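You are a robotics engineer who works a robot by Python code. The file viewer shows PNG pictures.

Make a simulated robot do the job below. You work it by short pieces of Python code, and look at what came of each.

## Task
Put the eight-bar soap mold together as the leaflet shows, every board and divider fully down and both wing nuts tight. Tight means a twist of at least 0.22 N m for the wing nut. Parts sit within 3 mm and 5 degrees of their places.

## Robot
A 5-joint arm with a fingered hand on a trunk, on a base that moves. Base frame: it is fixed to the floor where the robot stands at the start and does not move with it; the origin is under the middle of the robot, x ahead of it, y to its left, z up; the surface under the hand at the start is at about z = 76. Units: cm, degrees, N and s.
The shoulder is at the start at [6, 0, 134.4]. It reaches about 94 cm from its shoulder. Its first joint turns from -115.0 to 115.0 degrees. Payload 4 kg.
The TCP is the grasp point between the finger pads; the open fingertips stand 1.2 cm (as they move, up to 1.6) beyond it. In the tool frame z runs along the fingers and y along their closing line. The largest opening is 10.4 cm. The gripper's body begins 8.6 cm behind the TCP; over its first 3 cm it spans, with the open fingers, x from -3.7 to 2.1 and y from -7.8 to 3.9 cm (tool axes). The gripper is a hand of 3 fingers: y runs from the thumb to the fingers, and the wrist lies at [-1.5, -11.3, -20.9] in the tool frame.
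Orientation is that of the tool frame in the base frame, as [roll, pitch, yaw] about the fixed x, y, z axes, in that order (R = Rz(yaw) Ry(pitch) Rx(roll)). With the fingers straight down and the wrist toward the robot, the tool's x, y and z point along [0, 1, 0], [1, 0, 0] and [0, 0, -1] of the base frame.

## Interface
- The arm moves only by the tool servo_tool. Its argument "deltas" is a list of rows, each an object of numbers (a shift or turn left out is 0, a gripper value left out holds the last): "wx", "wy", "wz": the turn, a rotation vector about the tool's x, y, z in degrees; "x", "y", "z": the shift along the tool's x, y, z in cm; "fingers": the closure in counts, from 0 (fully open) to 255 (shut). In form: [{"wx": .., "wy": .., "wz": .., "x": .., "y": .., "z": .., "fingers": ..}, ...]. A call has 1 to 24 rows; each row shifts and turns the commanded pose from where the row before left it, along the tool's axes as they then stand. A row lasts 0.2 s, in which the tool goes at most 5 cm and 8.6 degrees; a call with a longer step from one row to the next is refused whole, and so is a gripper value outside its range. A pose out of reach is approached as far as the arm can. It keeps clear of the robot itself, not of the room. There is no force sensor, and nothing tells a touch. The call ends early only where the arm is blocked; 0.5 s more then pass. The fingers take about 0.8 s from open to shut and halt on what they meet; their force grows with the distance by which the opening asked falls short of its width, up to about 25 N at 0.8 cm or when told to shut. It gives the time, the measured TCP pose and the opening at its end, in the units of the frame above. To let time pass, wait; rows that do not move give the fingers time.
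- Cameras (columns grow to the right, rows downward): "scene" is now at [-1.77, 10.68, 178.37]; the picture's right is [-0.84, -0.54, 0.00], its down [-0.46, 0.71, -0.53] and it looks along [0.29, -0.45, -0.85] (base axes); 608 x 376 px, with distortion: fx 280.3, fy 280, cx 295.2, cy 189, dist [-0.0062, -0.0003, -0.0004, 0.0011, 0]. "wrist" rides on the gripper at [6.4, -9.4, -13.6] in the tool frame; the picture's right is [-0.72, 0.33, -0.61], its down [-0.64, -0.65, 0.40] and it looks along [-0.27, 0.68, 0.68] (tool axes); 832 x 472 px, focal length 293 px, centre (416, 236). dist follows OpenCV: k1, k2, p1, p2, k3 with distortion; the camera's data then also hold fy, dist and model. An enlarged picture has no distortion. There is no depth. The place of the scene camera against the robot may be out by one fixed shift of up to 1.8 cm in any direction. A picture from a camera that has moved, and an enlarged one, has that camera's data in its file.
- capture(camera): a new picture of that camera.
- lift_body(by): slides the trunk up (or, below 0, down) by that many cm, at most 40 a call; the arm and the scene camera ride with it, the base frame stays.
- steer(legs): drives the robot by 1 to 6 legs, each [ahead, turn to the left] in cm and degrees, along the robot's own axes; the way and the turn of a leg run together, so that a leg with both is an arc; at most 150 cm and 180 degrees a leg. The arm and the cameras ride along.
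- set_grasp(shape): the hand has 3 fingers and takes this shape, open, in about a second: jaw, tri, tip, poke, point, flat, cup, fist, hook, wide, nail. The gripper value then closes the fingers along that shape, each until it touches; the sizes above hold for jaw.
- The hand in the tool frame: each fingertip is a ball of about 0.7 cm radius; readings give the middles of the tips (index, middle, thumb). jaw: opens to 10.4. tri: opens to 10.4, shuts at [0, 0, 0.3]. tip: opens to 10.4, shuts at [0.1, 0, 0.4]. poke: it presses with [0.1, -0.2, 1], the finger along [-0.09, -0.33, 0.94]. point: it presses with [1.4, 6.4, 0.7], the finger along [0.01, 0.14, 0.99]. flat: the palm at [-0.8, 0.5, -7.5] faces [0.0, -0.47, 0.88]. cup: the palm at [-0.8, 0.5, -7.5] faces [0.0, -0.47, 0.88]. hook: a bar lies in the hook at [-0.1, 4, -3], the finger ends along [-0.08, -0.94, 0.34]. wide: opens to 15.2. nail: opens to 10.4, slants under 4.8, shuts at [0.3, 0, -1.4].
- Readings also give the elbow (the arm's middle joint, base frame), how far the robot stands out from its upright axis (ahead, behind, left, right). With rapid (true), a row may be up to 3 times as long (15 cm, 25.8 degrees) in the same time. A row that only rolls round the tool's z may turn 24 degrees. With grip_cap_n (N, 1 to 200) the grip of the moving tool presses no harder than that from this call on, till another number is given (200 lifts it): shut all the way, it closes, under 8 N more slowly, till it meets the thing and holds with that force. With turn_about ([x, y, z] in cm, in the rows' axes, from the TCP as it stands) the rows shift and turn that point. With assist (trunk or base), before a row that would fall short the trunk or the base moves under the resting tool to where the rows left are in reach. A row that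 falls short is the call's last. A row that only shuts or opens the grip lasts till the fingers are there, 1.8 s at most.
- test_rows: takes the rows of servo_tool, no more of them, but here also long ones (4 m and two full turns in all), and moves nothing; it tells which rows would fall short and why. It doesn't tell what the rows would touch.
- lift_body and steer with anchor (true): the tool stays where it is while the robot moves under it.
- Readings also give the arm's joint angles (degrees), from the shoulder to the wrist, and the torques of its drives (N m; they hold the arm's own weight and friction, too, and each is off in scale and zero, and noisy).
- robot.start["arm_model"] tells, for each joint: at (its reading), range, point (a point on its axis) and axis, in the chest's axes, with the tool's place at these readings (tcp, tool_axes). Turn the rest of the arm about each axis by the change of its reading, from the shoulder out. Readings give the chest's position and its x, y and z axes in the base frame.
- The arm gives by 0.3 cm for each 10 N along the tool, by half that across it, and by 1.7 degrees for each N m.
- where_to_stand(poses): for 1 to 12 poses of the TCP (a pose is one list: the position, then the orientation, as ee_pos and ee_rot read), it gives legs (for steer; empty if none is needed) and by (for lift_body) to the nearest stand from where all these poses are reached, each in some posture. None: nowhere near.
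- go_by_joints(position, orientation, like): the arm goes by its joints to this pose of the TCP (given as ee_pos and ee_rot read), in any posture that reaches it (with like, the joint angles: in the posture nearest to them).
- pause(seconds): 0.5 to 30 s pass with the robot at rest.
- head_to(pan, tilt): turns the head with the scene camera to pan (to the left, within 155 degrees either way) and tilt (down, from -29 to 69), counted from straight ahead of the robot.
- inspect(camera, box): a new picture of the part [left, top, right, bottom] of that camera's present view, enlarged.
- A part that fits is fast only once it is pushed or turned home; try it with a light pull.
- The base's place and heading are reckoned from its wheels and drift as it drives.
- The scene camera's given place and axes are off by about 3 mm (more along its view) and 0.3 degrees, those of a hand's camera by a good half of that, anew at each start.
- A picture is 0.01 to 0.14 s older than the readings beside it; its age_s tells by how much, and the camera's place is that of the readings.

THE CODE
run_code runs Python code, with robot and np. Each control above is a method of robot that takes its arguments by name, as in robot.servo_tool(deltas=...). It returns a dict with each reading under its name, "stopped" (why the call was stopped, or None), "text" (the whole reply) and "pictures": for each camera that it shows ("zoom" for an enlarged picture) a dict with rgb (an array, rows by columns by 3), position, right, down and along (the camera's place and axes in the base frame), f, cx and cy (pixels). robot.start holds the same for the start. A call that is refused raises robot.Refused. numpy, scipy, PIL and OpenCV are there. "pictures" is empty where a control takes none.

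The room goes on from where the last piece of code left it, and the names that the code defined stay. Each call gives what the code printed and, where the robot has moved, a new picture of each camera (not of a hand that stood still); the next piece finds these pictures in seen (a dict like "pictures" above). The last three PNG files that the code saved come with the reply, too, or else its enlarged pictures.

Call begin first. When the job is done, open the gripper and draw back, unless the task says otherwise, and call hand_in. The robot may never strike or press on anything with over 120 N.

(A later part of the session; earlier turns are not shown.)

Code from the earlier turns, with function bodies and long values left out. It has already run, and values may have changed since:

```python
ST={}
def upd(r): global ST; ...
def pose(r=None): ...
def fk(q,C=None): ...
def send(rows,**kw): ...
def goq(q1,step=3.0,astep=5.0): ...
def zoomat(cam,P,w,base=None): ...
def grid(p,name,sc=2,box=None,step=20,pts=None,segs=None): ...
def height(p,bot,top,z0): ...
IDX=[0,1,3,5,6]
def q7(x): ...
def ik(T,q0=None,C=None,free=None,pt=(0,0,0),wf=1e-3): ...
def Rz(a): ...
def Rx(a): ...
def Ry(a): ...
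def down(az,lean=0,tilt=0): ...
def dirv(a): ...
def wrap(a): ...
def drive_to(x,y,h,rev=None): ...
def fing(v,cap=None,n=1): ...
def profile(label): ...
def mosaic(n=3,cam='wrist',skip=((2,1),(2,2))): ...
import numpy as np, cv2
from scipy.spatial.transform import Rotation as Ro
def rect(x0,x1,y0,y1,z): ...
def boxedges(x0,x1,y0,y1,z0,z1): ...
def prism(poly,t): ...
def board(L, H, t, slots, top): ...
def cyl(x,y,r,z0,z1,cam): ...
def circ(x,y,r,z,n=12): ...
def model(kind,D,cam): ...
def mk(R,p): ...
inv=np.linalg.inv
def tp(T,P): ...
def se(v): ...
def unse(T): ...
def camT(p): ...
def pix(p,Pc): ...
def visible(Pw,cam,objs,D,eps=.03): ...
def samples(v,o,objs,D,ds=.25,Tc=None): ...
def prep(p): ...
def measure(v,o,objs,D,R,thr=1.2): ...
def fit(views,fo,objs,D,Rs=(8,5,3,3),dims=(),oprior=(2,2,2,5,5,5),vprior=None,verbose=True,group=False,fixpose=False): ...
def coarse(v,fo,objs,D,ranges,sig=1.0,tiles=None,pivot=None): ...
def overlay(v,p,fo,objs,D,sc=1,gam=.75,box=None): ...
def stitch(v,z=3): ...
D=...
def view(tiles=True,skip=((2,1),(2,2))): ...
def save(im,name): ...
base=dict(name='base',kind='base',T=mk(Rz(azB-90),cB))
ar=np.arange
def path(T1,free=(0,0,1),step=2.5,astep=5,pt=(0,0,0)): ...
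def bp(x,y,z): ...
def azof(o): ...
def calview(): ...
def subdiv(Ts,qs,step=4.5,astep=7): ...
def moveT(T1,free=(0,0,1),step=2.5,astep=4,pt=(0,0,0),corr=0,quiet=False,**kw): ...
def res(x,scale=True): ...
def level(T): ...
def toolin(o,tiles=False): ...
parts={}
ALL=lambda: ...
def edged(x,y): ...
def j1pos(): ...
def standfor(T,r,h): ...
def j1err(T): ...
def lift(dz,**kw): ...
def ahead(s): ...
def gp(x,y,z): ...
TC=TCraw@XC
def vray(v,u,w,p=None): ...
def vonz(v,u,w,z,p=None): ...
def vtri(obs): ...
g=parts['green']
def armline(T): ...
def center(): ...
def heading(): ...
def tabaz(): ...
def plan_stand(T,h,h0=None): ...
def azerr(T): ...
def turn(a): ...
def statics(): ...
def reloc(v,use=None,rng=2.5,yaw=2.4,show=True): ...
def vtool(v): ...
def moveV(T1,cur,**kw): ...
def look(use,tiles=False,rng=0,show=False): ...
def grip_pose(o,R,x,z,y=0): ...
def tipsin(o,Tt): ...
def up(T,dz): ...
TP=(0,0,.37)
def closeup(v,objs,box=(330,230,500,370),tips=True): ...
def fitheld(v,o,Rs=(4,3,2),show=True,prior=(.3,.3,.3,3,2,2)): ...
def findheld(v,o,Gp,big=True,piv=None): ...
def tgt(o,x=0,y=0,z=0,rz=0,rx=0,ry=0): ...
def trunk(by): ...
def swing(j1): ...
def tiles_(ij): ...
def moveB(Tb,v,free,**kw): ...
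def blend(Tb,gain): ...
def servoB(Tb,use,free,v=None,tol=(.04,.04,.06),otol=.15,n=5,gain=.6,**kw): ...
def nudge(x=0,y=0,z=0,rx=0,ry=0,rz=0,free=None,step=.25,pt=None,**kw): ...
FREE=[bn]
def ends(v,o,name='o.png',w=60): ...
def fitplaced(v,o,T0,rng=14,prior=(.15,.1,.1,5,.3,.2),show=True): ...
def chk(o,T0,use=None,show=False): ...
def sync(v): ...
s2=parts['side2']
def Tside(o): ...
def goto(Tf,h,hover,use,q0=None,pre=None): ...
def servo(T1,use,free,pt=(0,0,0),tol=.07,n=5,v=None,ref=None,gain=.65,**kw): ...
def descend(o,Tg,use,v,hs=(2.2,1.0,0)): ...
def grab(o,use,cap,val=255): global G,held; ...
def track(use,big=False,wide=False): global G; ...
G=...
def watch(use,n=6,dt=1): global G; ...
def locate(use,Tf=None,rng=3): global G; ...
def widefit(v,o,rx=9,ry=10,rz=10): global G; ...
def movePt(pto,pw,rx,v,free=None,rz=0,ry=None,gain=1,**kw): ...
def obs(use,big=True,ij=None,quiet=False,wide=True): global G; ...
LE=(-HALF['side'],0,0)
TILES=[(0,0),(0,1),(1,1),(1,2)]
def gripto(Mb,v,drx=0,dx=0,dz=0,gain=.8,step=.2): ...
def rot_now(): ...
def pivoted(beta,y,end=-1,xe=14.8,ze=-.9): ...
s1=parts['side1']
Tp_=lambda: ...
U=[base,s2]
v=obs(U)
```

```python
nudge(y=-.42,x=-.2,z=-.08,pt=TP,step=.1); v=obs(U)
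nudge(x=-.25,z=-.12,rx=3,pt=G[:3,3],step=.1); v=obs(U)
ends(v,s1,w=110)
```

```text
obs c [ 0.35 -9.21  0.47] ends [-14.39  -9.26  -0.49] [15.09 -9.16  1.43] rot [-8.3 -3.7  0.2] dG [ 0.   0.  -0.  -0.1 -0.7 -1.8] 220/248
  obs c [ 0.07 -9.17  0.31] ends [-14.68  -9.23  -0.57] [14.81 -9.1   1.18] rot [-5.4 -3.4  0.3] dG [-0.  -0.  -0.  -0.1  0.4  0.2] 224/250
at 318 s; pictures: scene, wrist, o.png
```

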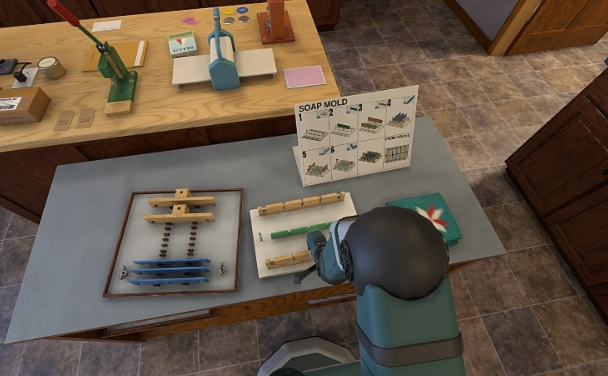

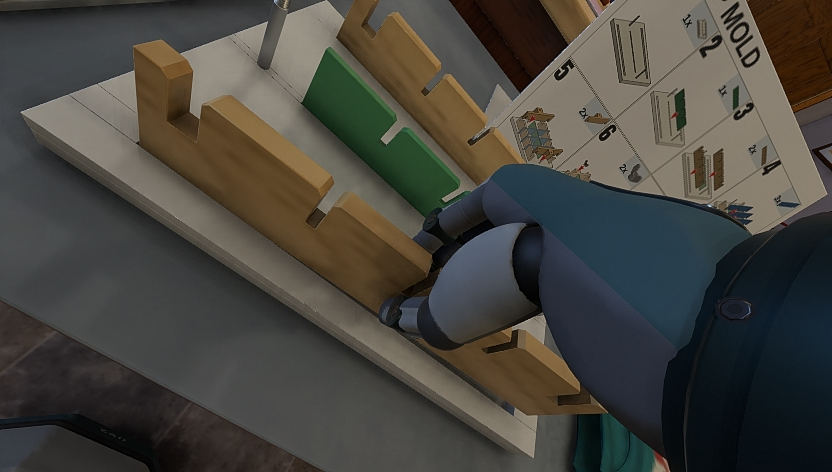

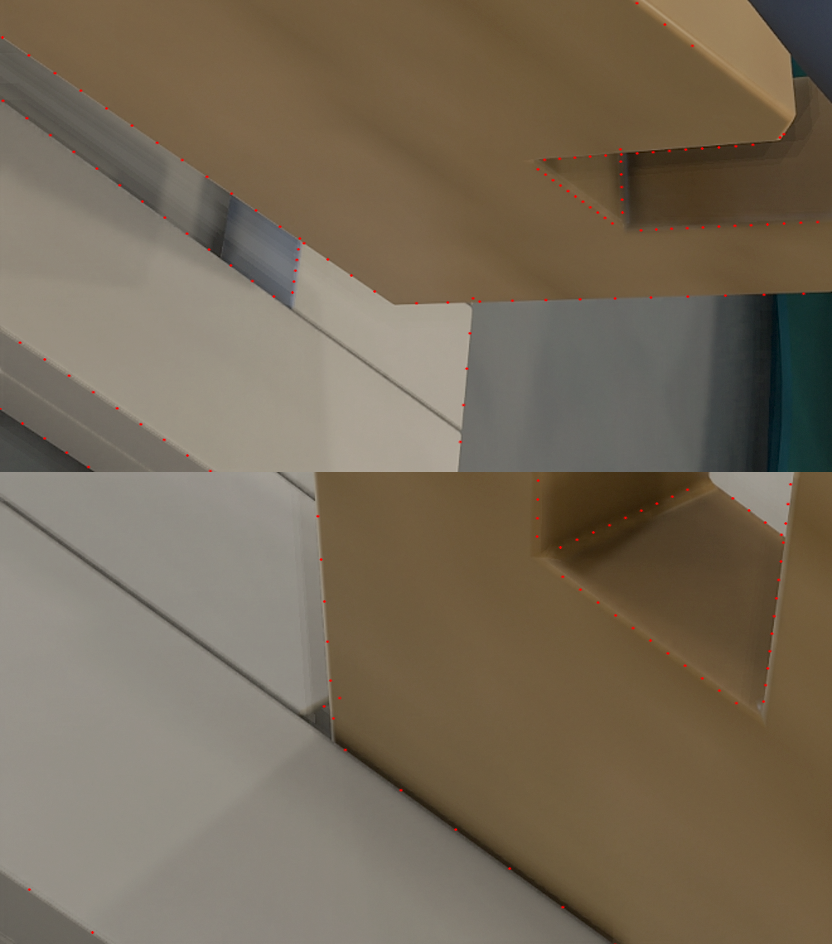

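```python
gripto(pivoted(-3.4,-9.2),v,drx=-.8*rot_now()[0],dx=-.03); v=obs(U)
for b_ in (-2.4,-1.3,-.4):
    gripto(pivoted(b_,-9.2),v,drx=-.5*rot_now()[0],dx=-.07); v=obs(U)
    if tp(inv(base['T'])@s1['T'],LE)[0][2]>-.6: print('left end rose'); break
ends(v,s1,w=110)
```

```text
obs c [-0.01 -9.17  0.05] ends [-14.74  -9.21  -0.92] [14.73 -9.14  1.03] rot [-1.8 -3.8  0.1] dG [ 0.  -0.  -0.  -0.4 -0.3  0.2] 219/240
  obs c [-0.01 -9.22 -0.21] ends [-14.76  -9.2   -0.92] [14.75 -9.25  0.51] rot [-0.2 -2.8 -0.1] dG [-0.   0.   0.   0.5  1.2 -0.3] 224/244
  obs c [-0.01 -9.19 -0.49] ends [-14.78  -9.2   -0.92] [14.75 -9.19 -0.06] rot [-0.1 -1.7  0. ] dG [-0.   0.   0.   0.1  1.1  0.1] 210/238
  obs c [-0.03 -9.18 -0.83] ends [-14.8   -9.2   -0.91] [14.74 -9.17 -0.75] rot [-0.1 -0.3  0.1] dG [-0.  -0.   0.  -0.   1.3  0.1] 217/239
at 321 s; pictures: scene, wrist, o.png
```

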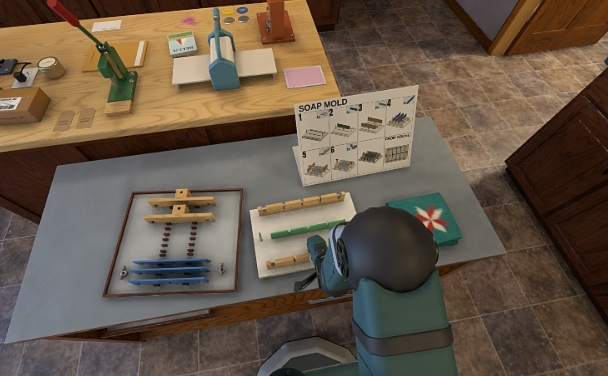

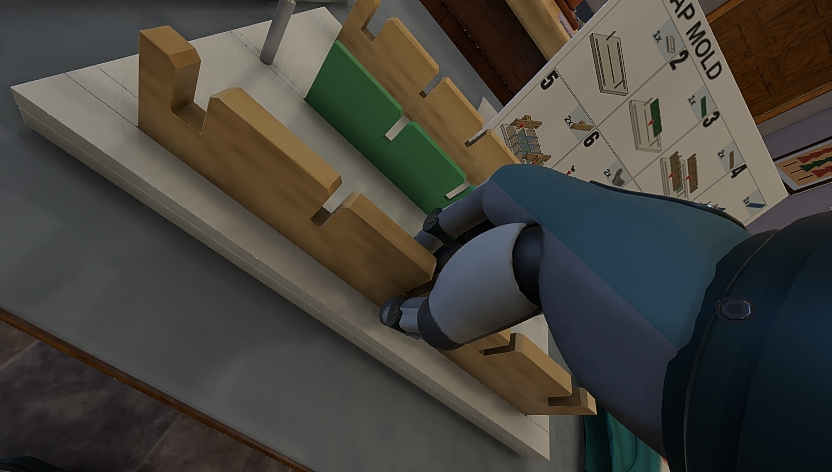

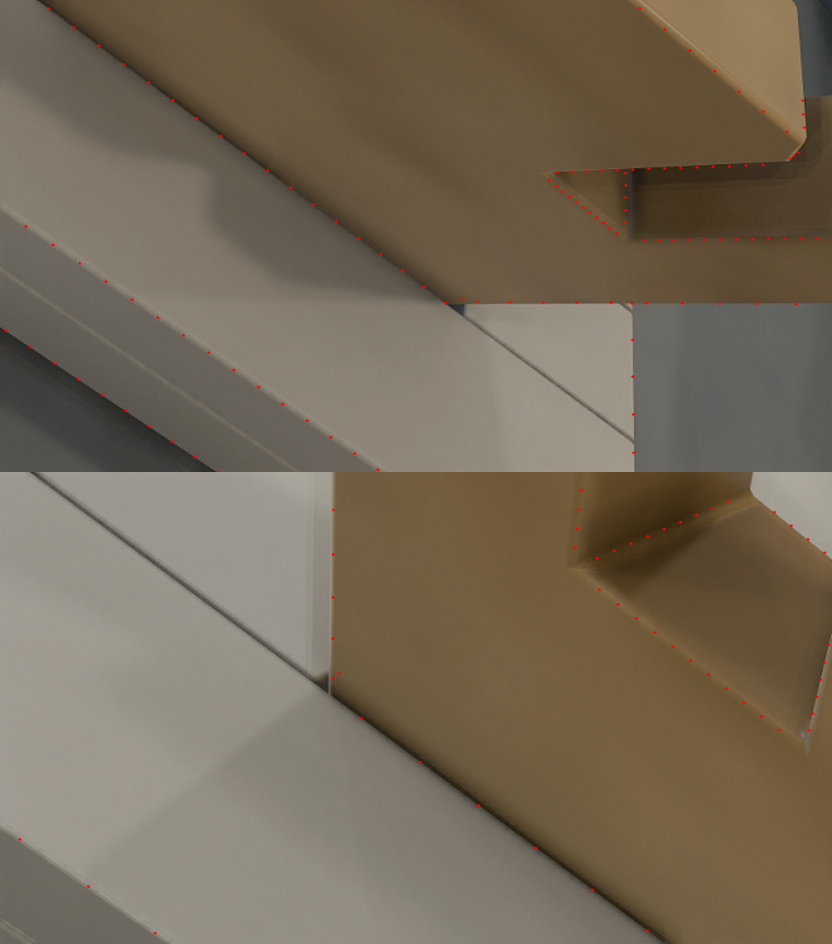

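```python
nudge(z=-.2,x=.05,pt=TP); v=obs(U)
nudge(z=.08,pt=TP); fing(195); held=None
nudge(z=5.5,pt=TP,step=.8); nudge(z=3,pt=TP,step=1.5)
v=look([base],tiles=tiles_([(0,1),(1,1),(1,2),(0,2)])); fitplaced(v,s1,tgt(s1,y=-9.2,z=-.9),rng=5,show=False); fitplaced(v,g,tgt(g,z=-.9),rng=6,show=False); fitplaced(v,s2,tgt(s2,y=9.2,z=-.9),rng=5,show=False)
U=[base,s1,s2]
Tn=grip_pose(base,down(azof(base)),-3.1,4.2,y=-.1)
v=servo(up(Tn,3),U,(0,0,1),TP,v=v,n=2,tol=.15,step=1.5); v=servo(Tn,U,(0,0,1),TP,v=v,n=2,tol=.15,step=.6)
print(tipsin(base,vtool(v)))
```

```text
obs c [-0.03 -9.2  -0.89] ends [-14.8   -9.2   -0.92] [14.74 -9.2  -0.87] rot [-0.1 -0.1 -0. ] dG [ 0.  -0.   0.  -0.1  0.2 -0.1] 216/242
  coarse [0. 0. 0. 0. 0. 0.] score 3.74
  placed side1 [-0.022 -9.209 -0.9  ] [ 0.22  0.04 -0.04]
  coarse [ 0.  -0.1  0.1  3.   0.   0. ] score 3.31
  placed green [ 0.029 -0.048 -0.85 ] [ 3.41  0.04 -0.01]
  coarse [ 0.  -0.1  0.   0.   0.   0. ] score 3.46
  placed side2 [-0.037  9.109 -0.9  ] [ 0.17  0.03 -0.02]
  servo [ 3.29 -9.04  2.61] [ 0.62 -1.52 -1.64]
  servo [ 0.11 -0.02 -0.01] [ 0.23 -0.16  0.22]
  servo [ 0.11 -0.02  2.99] [ 0.23 -0.16  0.22]
  servo [ 0.12 -0.01  0.21] [0.17 0.   0.04]
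  servo [-0.08  0.01 -0.04] [-0.33 -0.15 -0.24]
[[-3.939  1.823  4.093]
 [-2.279  1.846  4.167]
 [-2.996 -2.11   4.238]]
at 330 s; pictures: scene, wrist, 875_zoom.png, 876_zoom.png, 877_zoom.png
```

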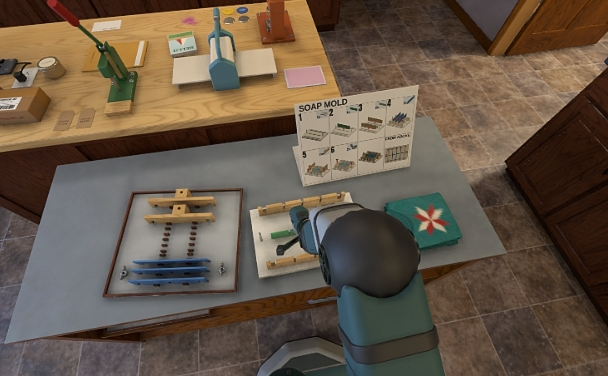

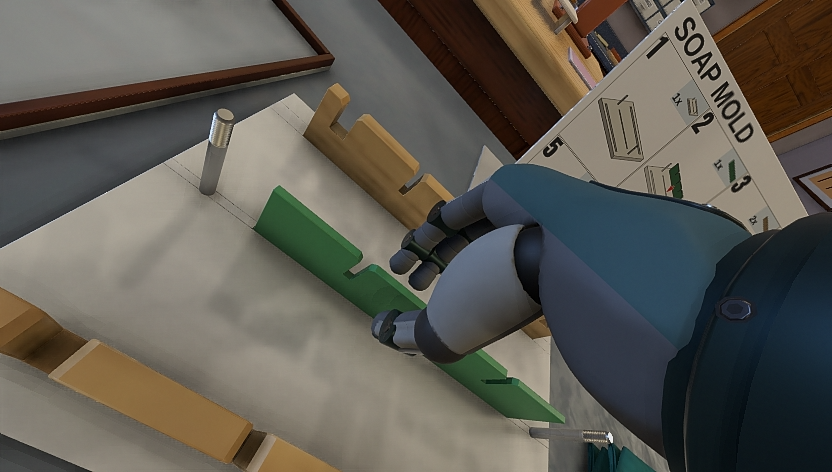

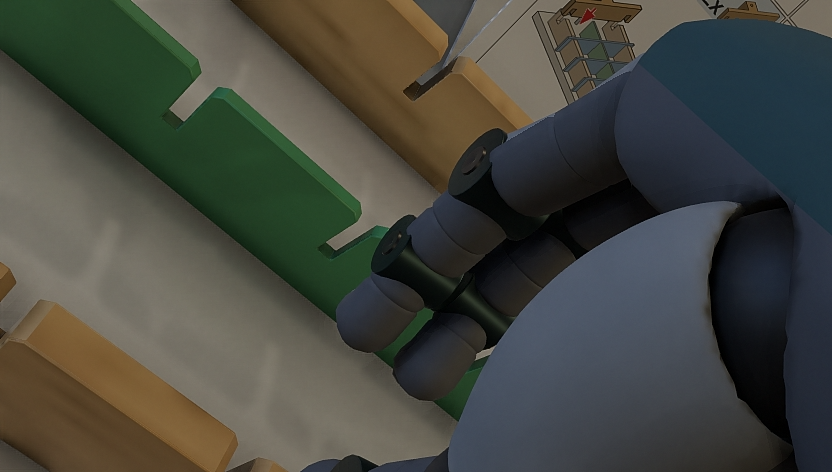

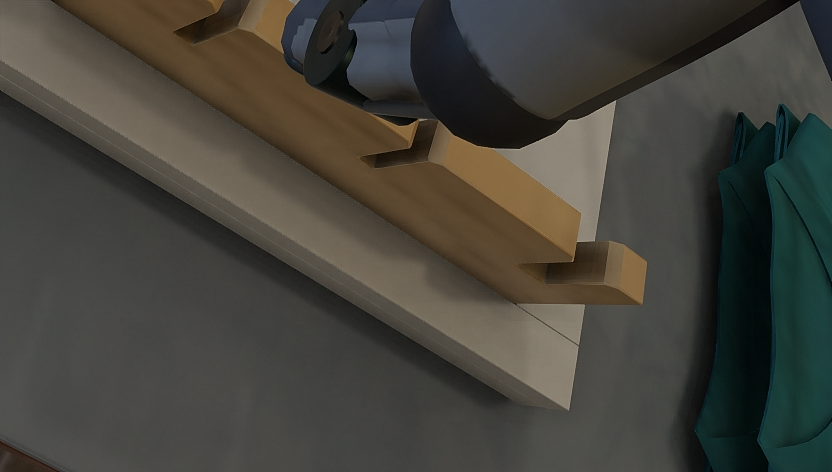

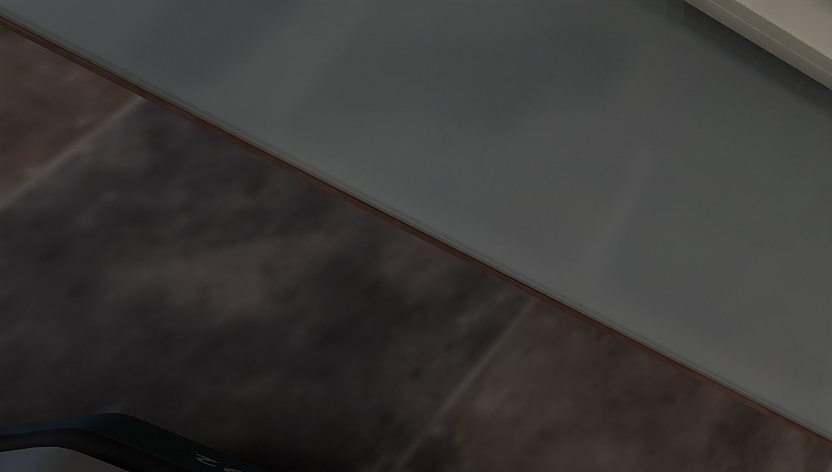

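```python
U=[base]
for dy in (.9,.12,.1,.1):
    nudge(y=dy,pt=TP,step=.15); v=look(U,tiles=tiles_([(0,1),(1,1),(1,2)])); fitplaced(v,g,tgt(g,z=-.9),rng=6,show=False); print(tipsin(base,vtool(v))[2])
    if Ro.from_matrix((inv(base['T'])@g['T'])[:3,:3]).as_euler('xyz',degrees=True)[0]<1.0: break
nudge(y=-.7,pt=TP,step=.2); nudge(z=3,pt=TP,step=.8); nudge(z=9,pt=TP,step=2)
v=look(U,tiles=tiles_([(0,1),(1,1),(1,2),(0,2)]))
for o,y in ((s1,-9.2),(g,0),(s2,9.2)): fitplaced(v,o,tgt(o,y=y,z=-.9),rng=5,show=False)
sync(v)
save(overlay(v,stitch(v),ALL(),ALL(),D,sc=.7,box=[0,0,1900,1416]),'o.png')
```

```text
coarse [0. 0. 0. 3. 0. 0.] score 3.57
  placed green [ 0.018 -0.001 -0.888] [3.31 0.07 0.07]
[-2.97  -1.31   4.281]
  coarse [0. 0. 0. 2. 0. 0.] score 3.63
  placed green [ 0.017  0.003 -0.887] [2.2  0.07 0.08]
[-2.965 -1.203  4.303]
  coarse [0. 0. 0. 0. 0. 0.] score 3.73
  placed green [ 0.019  0.001 -0.888] [0.08 0.08 0.08]
[-2.945 -1.134  4.297]
  coarse [0. 0. 0. 0. 0. 0.] score 3.61
  placed side1 [-0.029 -9.216 -0.907] [-0.09 -0.1  -0.08]
  coarse [0. 0. 0. 0. 0. 0.] score 3.31
  placed green [ 0.006  0.003 -0.887] [-0.02  0.05  0.03]
  coarse [ 0.  -0.1  0.2  1.   0.   0. ] score 3.36
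  placed side2 [-0.024  9.13  -0.829] [ 0.25 -0.17 -0.05]
at 336 s; pictures: scene, wrist, o.png
```

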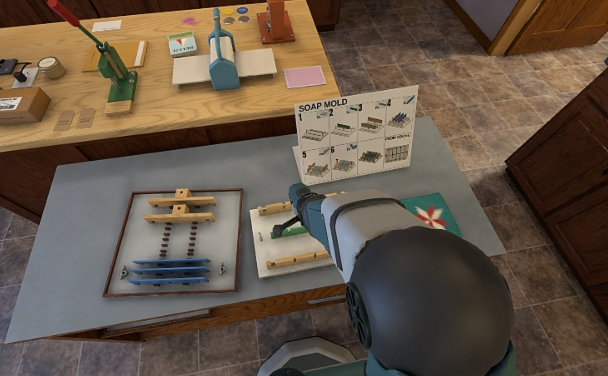

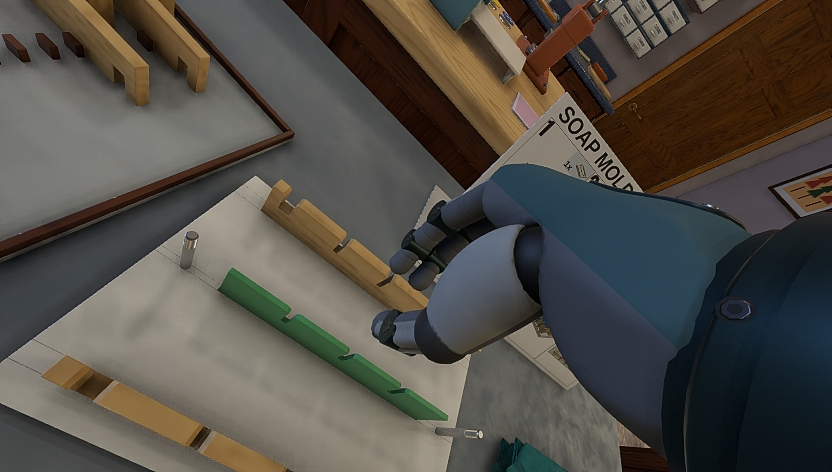

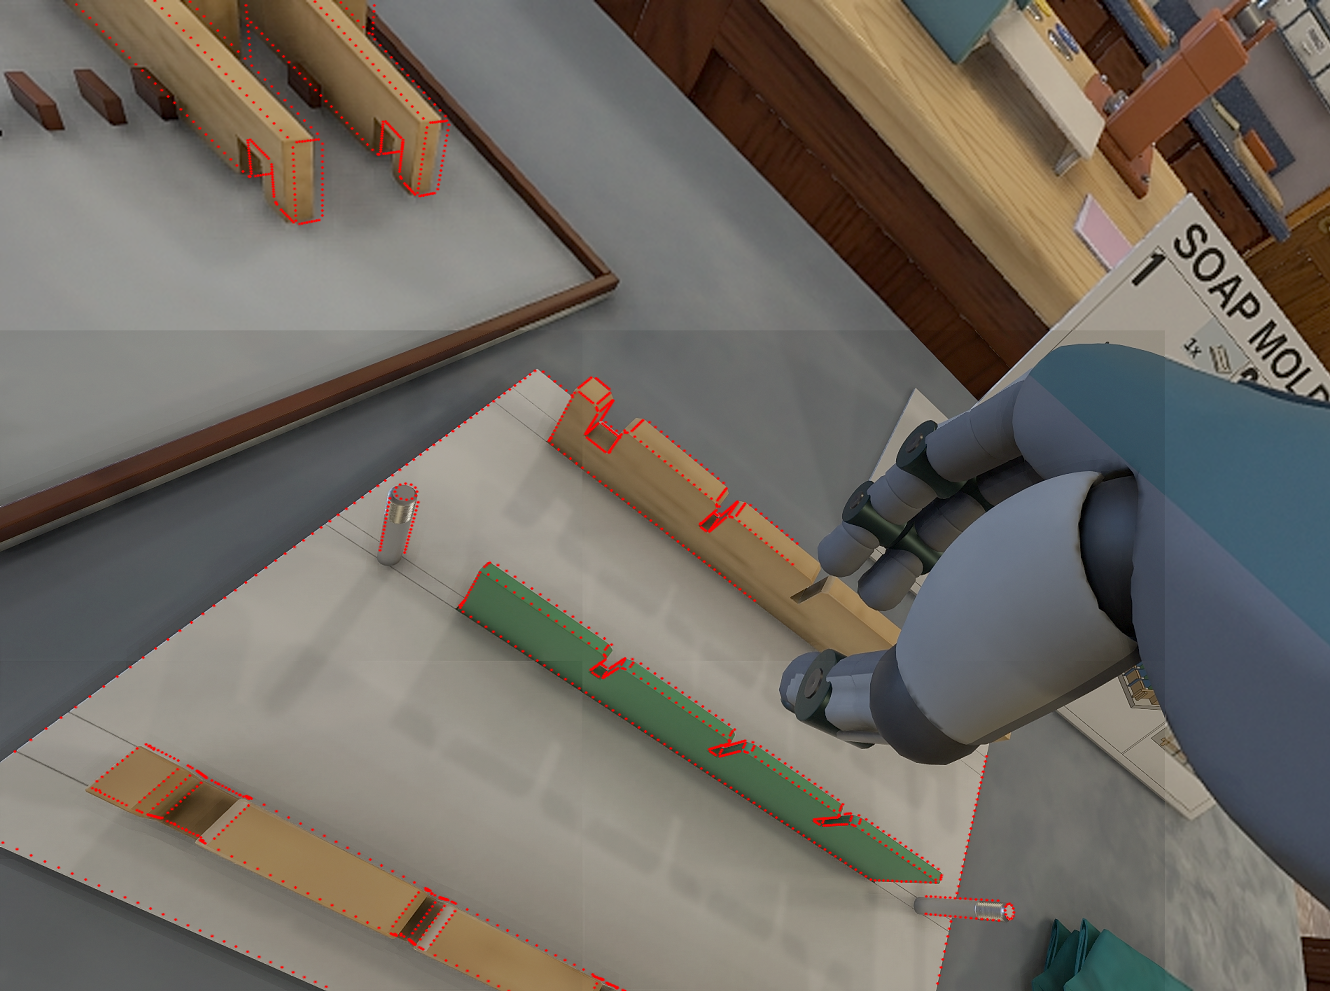

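```python
# snap the placed parts, and re-measure the tray relative to the base (it has shifted about 2 mm)
for o,y in ((s1,-9.2),(g,0),(s2,9.2)): o['T']=tgt(o,x=-.02 if y else 0,y=y,z=-.9)
b1,b2,b3=parts['blue1'],parts['blue2'],parts['blue3']
def Tblue(o,lean=35): return grip_pose(o,down(azof(o),lean),2.2,D['BH']-1.25)
def upright(o): 
    c=dict(o); c['T']=level(o['T']); return c
Gb=inv(Tblue(upright(b1)))@upright(b1)['T']
def report(T,h,zc=116):
    s_,r_,ed=plan_stand(T,tabaz()+h,h0=tabaz()-90); c=center()+s_*dirv(tabaz()-90); w,d,n=armline(T)
    best=None
    for j7 in (-60,60):
        r=ik(T,q0=[0,60,0,70,0,0,j7],C=mk(Rz(tabaz()+h),[c[0],c[1],zc]))
        if best is None or np.abs(r[2]).sum()+r[1]<np.abs(best[2]).sum()+best[1]: best=r
    print('az %.1f drive %.1f r %.1f edge %.1f'%(np.degrees(np.arctan2(d[1],d[0]))-tabaz(),s_,r_,ed),best[0][IDX].round(1),round(best[1],2),best[2].round(1))
report(Tblue(upright(b1)),-50)
for x in (-6.225,0,6.225):
    T=tgt(b1,x=x,rz=-90)@inv(Gb); report(T,-50); print(tp(inv(base['T'])@T,[[0,0,0],TC[:3,3],[-1.5,-11.35,-20.9]]).round(1).tolist())
```

```text
az 29.0 drive -7.0 r 42.7 edge 42.1 [-79.   59.  107.8 -36.   49.3] 0.0 [0. 0. 0.]
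az -51.7 drive -62.1 r 59.4 edge 42.1 [ 1.7 71.9 67.5 -8.5 49.3] 0.0 [ 0. -0.  0.]
[[-6.2, -2.4, 4.0], [-15.5, -4.9, 18.7], [-17.6, -15.6, 20.3]]
az -51.7 drive -56.0 r 59.5 edge 42.1 [ 1.7 72.2 66.8 -8.1 49.3] 0.0 [ 0. -0.  0.]
[[0.0, -2.4, 4.0], [-9.3, -4.9, 18.7], [-11.3, -15.6, 20.3]]
az -51.7 drive -49.9 r 59.7 edge 42.1 [ 1.7 72.4 66.2 -7.8 49.3] 0.0 [ 0. -0.  0.]
[[6.2, -2.4, 4.0], [-3.1, -4.9, 18.7], [-5.1, -15.6, 20.3]]
at 336 s; pictures: none, as the robot has not moved
```

```python
_goq=goq
def goq(q1,step=3.0,astep=5.0,dip=2.0):
    q0=np.array(ST['joint angles']); zs=[fk(q0+(np.array(q1)-q0)*s)[2,3] for s in np.linspace(0,1,11)]
    assert min(zs)>min(zs[0],zs[-1])-dip,('dips',np.round(zs,1))
    return _goq(q1,step,astep)
fing(225)
trunk(-4)
use=[parts[k] for k in ['blue2','blue3','end1','end2']]
v=goto(lambda:Tblue(upright(b1)),tabaz()-50,12,use,q0=[-79,50,0,108,0,-36,49])
upd(robot.head_to(pan=70,tilt=60))
for o in (b1,b2,b3):
    T0=level(o['T']); o['prior']=(.2,.1,.05,5,.2,.3); fit([v],[o],ALL(),D,Rs=(8,5,3),verbose=False); print(o['name'],unse(inv(T0)@o['T']).round(2))
save(overlay(v,stitch(v),ALL(),ALL(),D,sc=.7,box=[0,0,1900,1416]),'o.png')
```

```text
plan -6.9 42.6 42.0
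  drove -6.89 [-25.26, -46.7, -112.7] None
  turned 40.28 [-24.86, -47.15, -72.0] None
  q [-78.6  44.  114.9 -28.   49.3] 0.0 [-0.  -0.  -0.1]
  coarse [ 0.  -0.5  0.   0.   0.   1.2] score 2.41
  coarse [-0.2 -0.1  0.   0.   0.  -0.6] score 3.39
  fit blue2 inl 201/215 med 0.23
  fit blue3 inl 123/128 med 0.37
  fit end1 inl 80/86 med 0.23
  fit end2 inl 100/112 med 0.27
  d blue2 [-0.047 -0.054  0.093 -0.238  0.154 -0.033] sd [0.009 0.005 0.023 0.05  0.141 0.03 ]
  reloc shift [-0.24 -0.66  0.09 -0.   -0.    0.57]
  azerr [-0.08 -0.06 42.23] edge 41.7
blue1 [0.01 0.05 0.04 7.52 0.09 0.07]
blue2 [-0.01 -0.    0.01  0.01 -0.01  0.  ]
blue3 [ 0.01 -0.    0.   -0.15  0.    0.04]
at 347 s; pictures: scene, wrist, o.png
```

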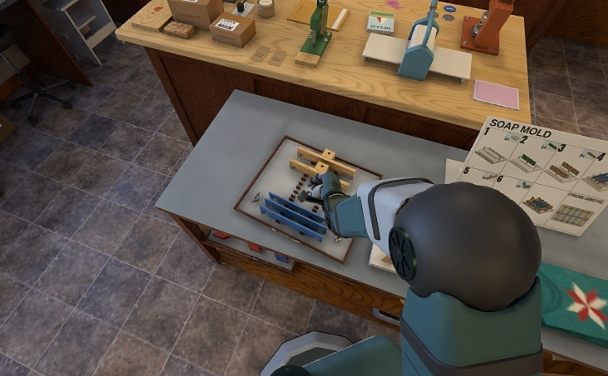

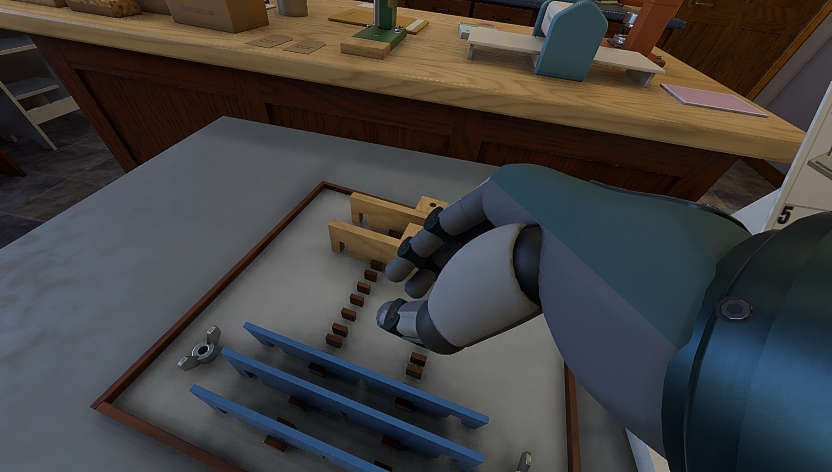

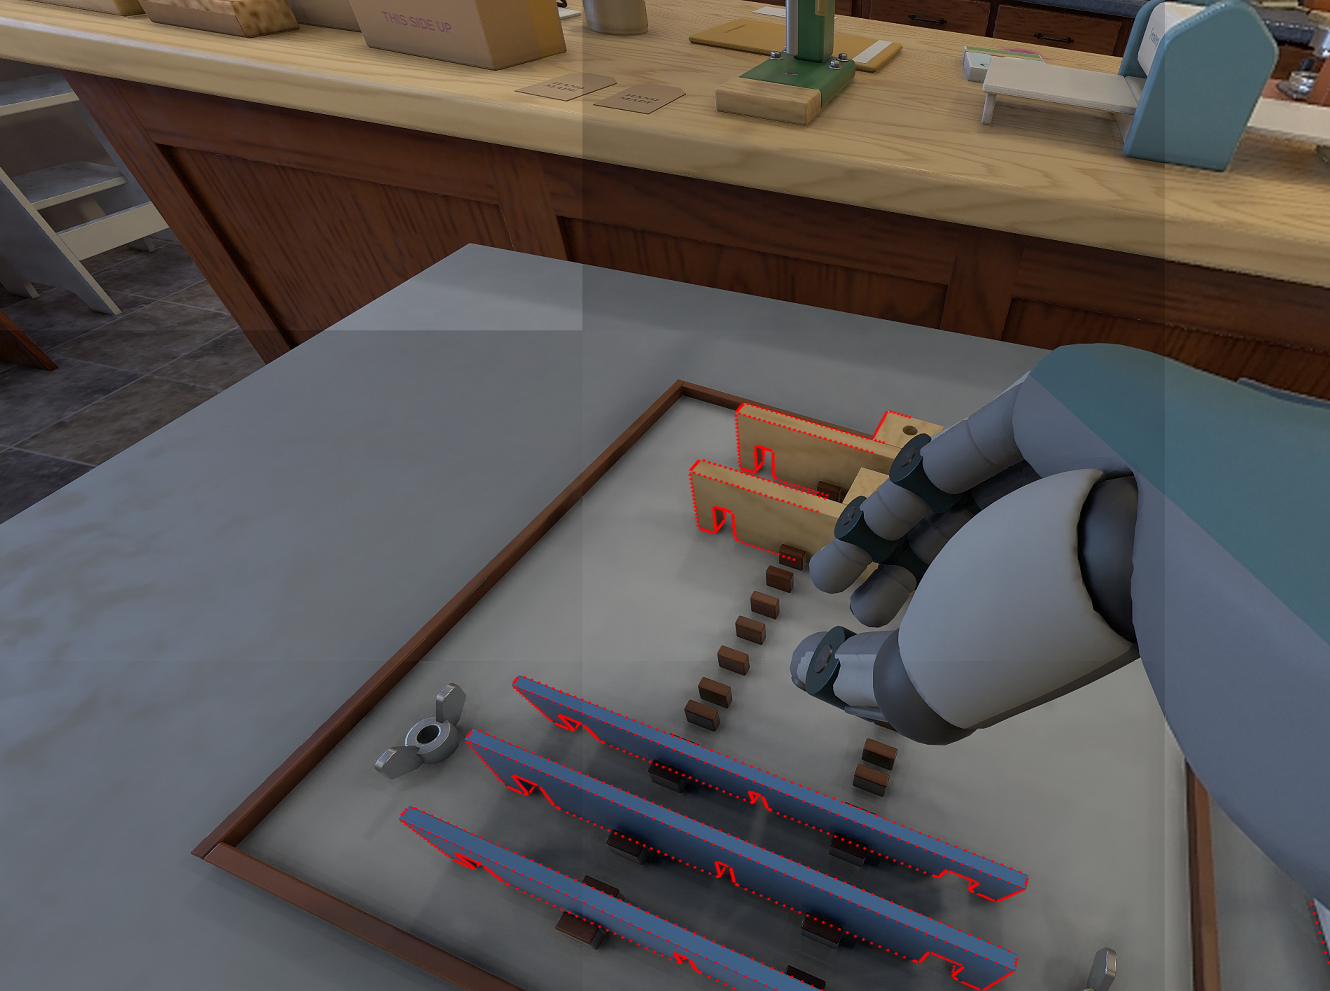

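```python
u1=upright(b1); Tb1=Tblue(u1); n_=u1['T'][:3,1]
def sh(T,o,x=0,y=0,z=0): T=T.copy(); T[:3,3]+=o['T'][:3,:3]@[x,y,z]; return T
v=servo(sh(Tb1,u1,y=-.5,z=2.6),use,n_,TP,v=v,n=3,tol=.12,step=2,ref=u1)
v=servo(sh(Tb1,u1,y=-.5,z=1.05),use,n_,TP,v=v,n=2,tol=.12,step=.4,ref=u1)
v=servo(sh(Tb1,u1,y=.15,z=1.0),use,n_,TP,v=v,n=2,tol=.12,step=.2,ref=u1)
v=servo(sh(Tb1,u1,y=.1,z=0),use,n_,TP,v=v,n=2,tol=.12,step=.3,ref=u1); print(tipsin(u1,vtool(v)))
v=look(use,tiles=tiles_(TILES))
def refit_rack(v,os):
    for o in os:
        T0=level(o['T']); o['T']=T0.copy(); coarse(v,[o],ALL(),D,[ar(-.2,.21,.1),ar(-.1,.11,.1),0,ar(-8,8.1,1),0,0],sig=.8); o['prior']=(.2,.1,.05,5,.2,.3); fit([v],[o],ALL(),D,Rs=(5,4,3),verbose=False); print(o['name'],unse(inv(T0)@o['T']).round(2))
refit_rack(v,[b1,b2])
save(np.vstack([closeup(v,[b1,b2]),overlay(v,v['full'],ALL(),ALL(),D)]),'o.png')
```

```text
servo [0.58 1.01 9.41] [ 0.54 -0.24 -0.58]
  servo [0.03 0.07 0.02] [-0.32  0.12 -0.26]
  servo [0.03 0.07 1.57] [-0.32  0.12 -0.26]
  servo [-0.02 -0.06  0.08] [ 0.03 -0.03  0.13]
  servo [-0.02 -0.71  0.13] [ 0.03 -0.03  0.13]
  servo [-0.01  0.01 -0.01] [ 0.06 -0.23 -0.14]
  servo [-0.01  0.06  0.99] [ 0.06 -0.23 -0.14]
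  servo [-0.04  0.01  0.09] [-0.19 -0.58  0.07]
[[ 1.485  1.337  4.252]
 [ 2.898  1.425  3.271]
 [ 2.134 -1.324  3.806]]
  coarse [0. 0. 0. 0. 0. 0.] score 3.86
blue1 [ 0.   -0.01  0.    0.15  0.03 -0.01]
  coarse [0. 0. 0. 0. 0. 0.] score 3.69
blue2 [-0.   -0.    0.01  0.06 -0.03 -0.01]
at 353 s; pictures: scene, wrist, o.png
```

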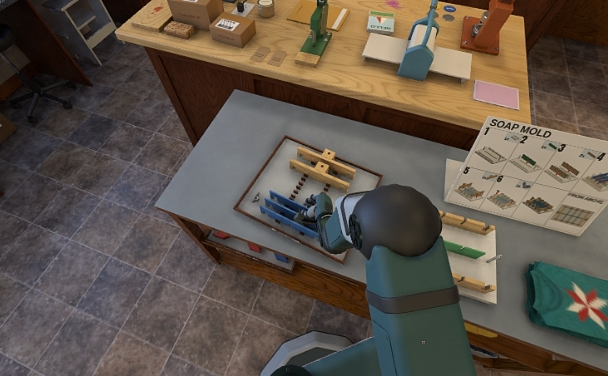

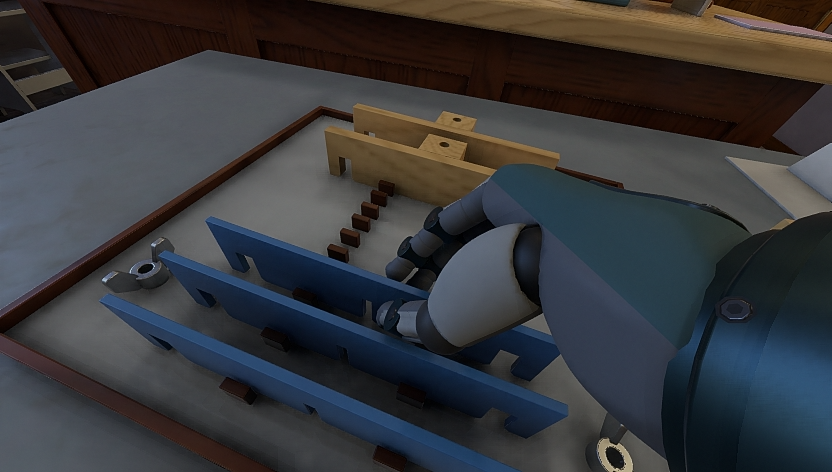

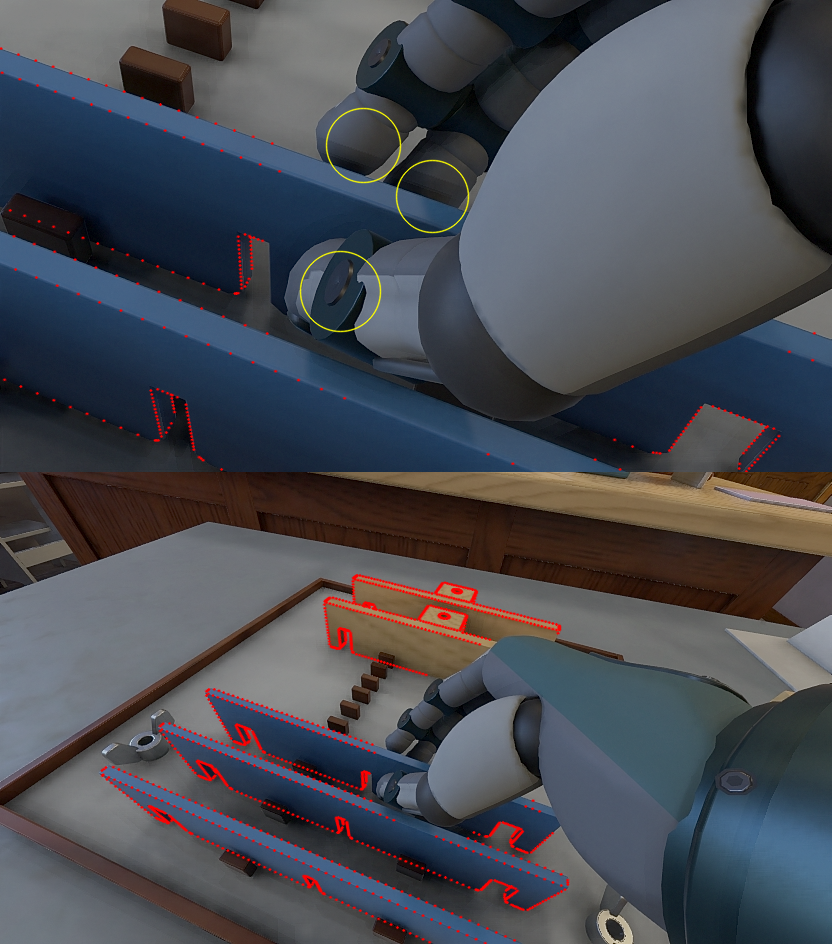

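```python
v=servo(sh(Tb1,u1,y=.05,z=-.15),use,n_,TP,v=v,n=1,tol=.08,step=.3,ref=u1)
v=grab(b1,use,12)
lift(1.8,free=n_,pt=TP,step=.4); v=track(use,wide=True); v=watch(use,4)
print(tp(b1['T'],[[-11.2,0,0],[11.2,0,0]])[:,2]-b2['T'][2,3], unse(inv(level(b2['T']))@b1['T']))
save(closeup(v,[b1]),'o.png')
```

```text
servo [-0.04  0.06  0.23] [-0.25 -0.58  0.06]
  servo [-0.05 -0.01  0.12] [ 0.05 -0.35  0.09]
  w 0.15 [[0.87, 0.63, 0.4], [-0.87, 0.69, 0.33], [0.09, -0.79, 0.26]]
  fit blue1 inl 159/167 med 0.26
  d blue1 [ 0.01   0.008 -0.018  0.021  0.272  0.115] sd [0.009 0.01  0.019 0.165 0.163 0.086]
  moved [ 0.08 -0.07  0.04 -0.63 -0.17  1.06] tips [[1.38, 0.68, 4.04], [2.85, 0.73, 3.1], [2.08, -0.74, 3.69]]
  move err [-0.06  0.06  0.  ] ori [ 0.17 -0.1   0.1 ] q [-79.3  59.7 108.  -36.8  49. ]
  coarse [0. 0. 0. 0. 0. 1.] score 3.29
  fit blue1 inl 172/176 med 0.11
  d blue1 [-0.007  0.03   0.009  0.433 -0.252 -0.569] sd [0.022 0.025 0.046 0.442 0.402 0.209]
  dG [-0.01 -0.01  0.01  0.43 -0.25  0.43] tips [[1.41, 0.71, 4.02], [2.89, 0.79, 3.0], [2.09, -0.73, 3.68]]
[ 0.   -0.01  0.    0.01 -0.03  0.07] [[0.87, 0.63, 0.4], [-0.92, 0.74, 0.38], [0.09, -0.79, 0.26]] 0.14
[-0.    0.   -0.    0.    0.01  0.  ] [[0.87, 0.63, 0.4], [-0.92, 0.74, 0.38], [0.09, -0.79, 0.26]] 0.14
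[ 0.    0.   -0.   -0.02  0.02  0.02] [[0.87, 0.63, 0.4], [-0.92, 0.74, 0.38], [0.09, -0.79, 0.26]] 0.14
[ 0.05 -0.02 -0.02 -0.48 -0.34  0.29] [[0.81, 0.77, 0.43], [-0.92, 0.74, 0.38], [-0.1, -0.72, 0.23]] 0.17
[1.741 2.052] [ 0.129  3.012  1.896 -0.497 -0.804  1.942]
at 360 s; pictures: scene, wrist, o.png
```

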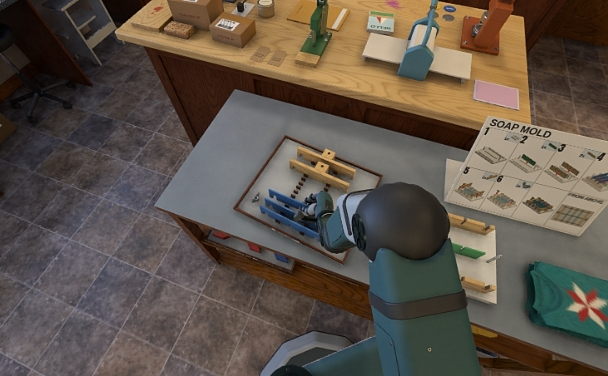

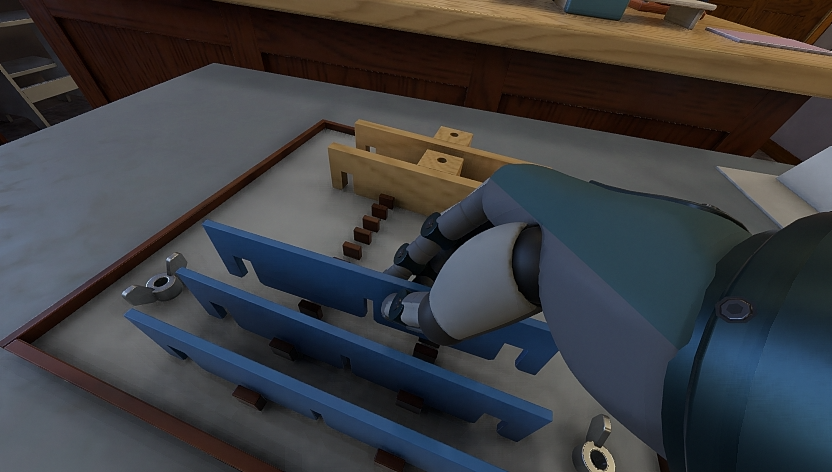

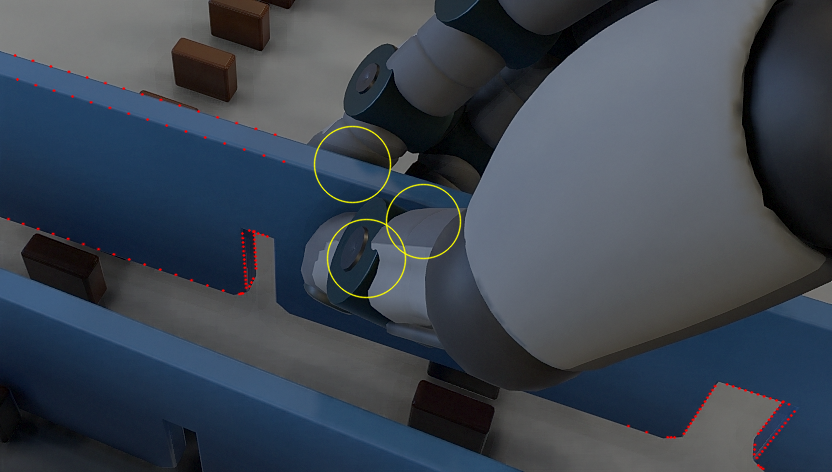

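```python
def carry_up(use,dz=12.5):
    lift(dz,free=held['T'][:3,1],pt=TP,step=1.2); v=track(use,wide=True); sync(v); held['T']=pose()@G; print('  bottom above base',held['T'][2,3]-base['T'][2,3])
carry_up(use)
XB=6.225
Tp_=lambda:tgt(held,x=XB,rz=-90)@inv(G)
report(Tp_(),-50)
U=[base,s1,s2,g]
v=goto(Tp_,tabaz()-50,11,U,q0=[2,60,0,70,0,-8,49]); FREE[0]=base['T'][:3,0]
print(unse(inv(tgt(held,x=XB,rz=-90))@held['T']))
upd(robot.head_to(pan=-5,tilt=55))
save(overlay(v,stitch(v),ALL(),ALL(),D,sc=.7,box=[0,0,1900,1416]),'o.png')
```

```text
move err [ 0.03  0.08 -0.06] ori [0. 0. 0.] q [-79.4  40.3 116.  -25.4  49. ]
  coarse [0. 0. 0. 0. 0. 0.] score 3.75
  fit blue1 inl 174/176 med 0.13
  d blue1 [ 0.008 -0.016 -0.007 -0.217 -0.111  0.151] sd [0.022 0.025 0.046 0.443 0.4   0.211]
  dG [ 0.01 -0.02 -0.01 -0.22 -0.11  0.15] tips [[1.42, 0.83, 3.99], [2.86, 0.77, 3.02], [2.23, -0.68, 3.6]]
  bottom above base 12.613109416358668
az -53.7 drive -46.9 r 62.5 edge 41.8 [ 3.7 77.9 54.9 -3.1 49.2] 0.0 [ 0. -0.  0.]
  turned -39.5 [-25.3, -46.8, -112.0] None
  plan -46.5 62.0 41.5
  drove -46.47 [-7.75, -5.19, -111.8] None
  turned 40.35 [-8.01, -5.3, -70.5] None
  q [ 4.3 64.1 68.  -2.4 49.2] 0.0 [ 0.  -0.   0.4]
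  coarse [ 0.  0.  0.  0. -1.  1.] score 3.79
  fit blue1 inl 155/169 med 0.32
  d blue1 [ 0.    -0.004 -0.005 -0.011 -0.073 -0.011] sd [0.009 0.01  0.018 0.184 0.151 0.084]
  dG [ 0.01 -0.07 -0.03 -1.21 -0.88  0.86]
  coarse [0.5 1.  0.  0.  0.  0.6] score 2.60
  coarse [ 0.1  0.1 -0.1  0.   0.  -0.4] score 3.31
  fit base inl 69/69 med 0.17
  fit side1 inl 93/98 med 0.41
  fit side2 inl 150/158 med 0.28
  fit green inl 112/139 med 0.51
  d base [-0.068 -0.031  0.064 -0.133 -0.087  0.062] sd [0.007 0.006 0.013 0.077 0.082 0.034]
  reloc shift [ 0.53  1.07 -0.04  0.   -0.    0.26]
  azerr [ 1.75  1.87 61.53] edge 42.2
[ 1.277 -0.692 10.942 -1.36  -1.066  1.124]
at 383 s; pictures: scene, wrist, o.png
```

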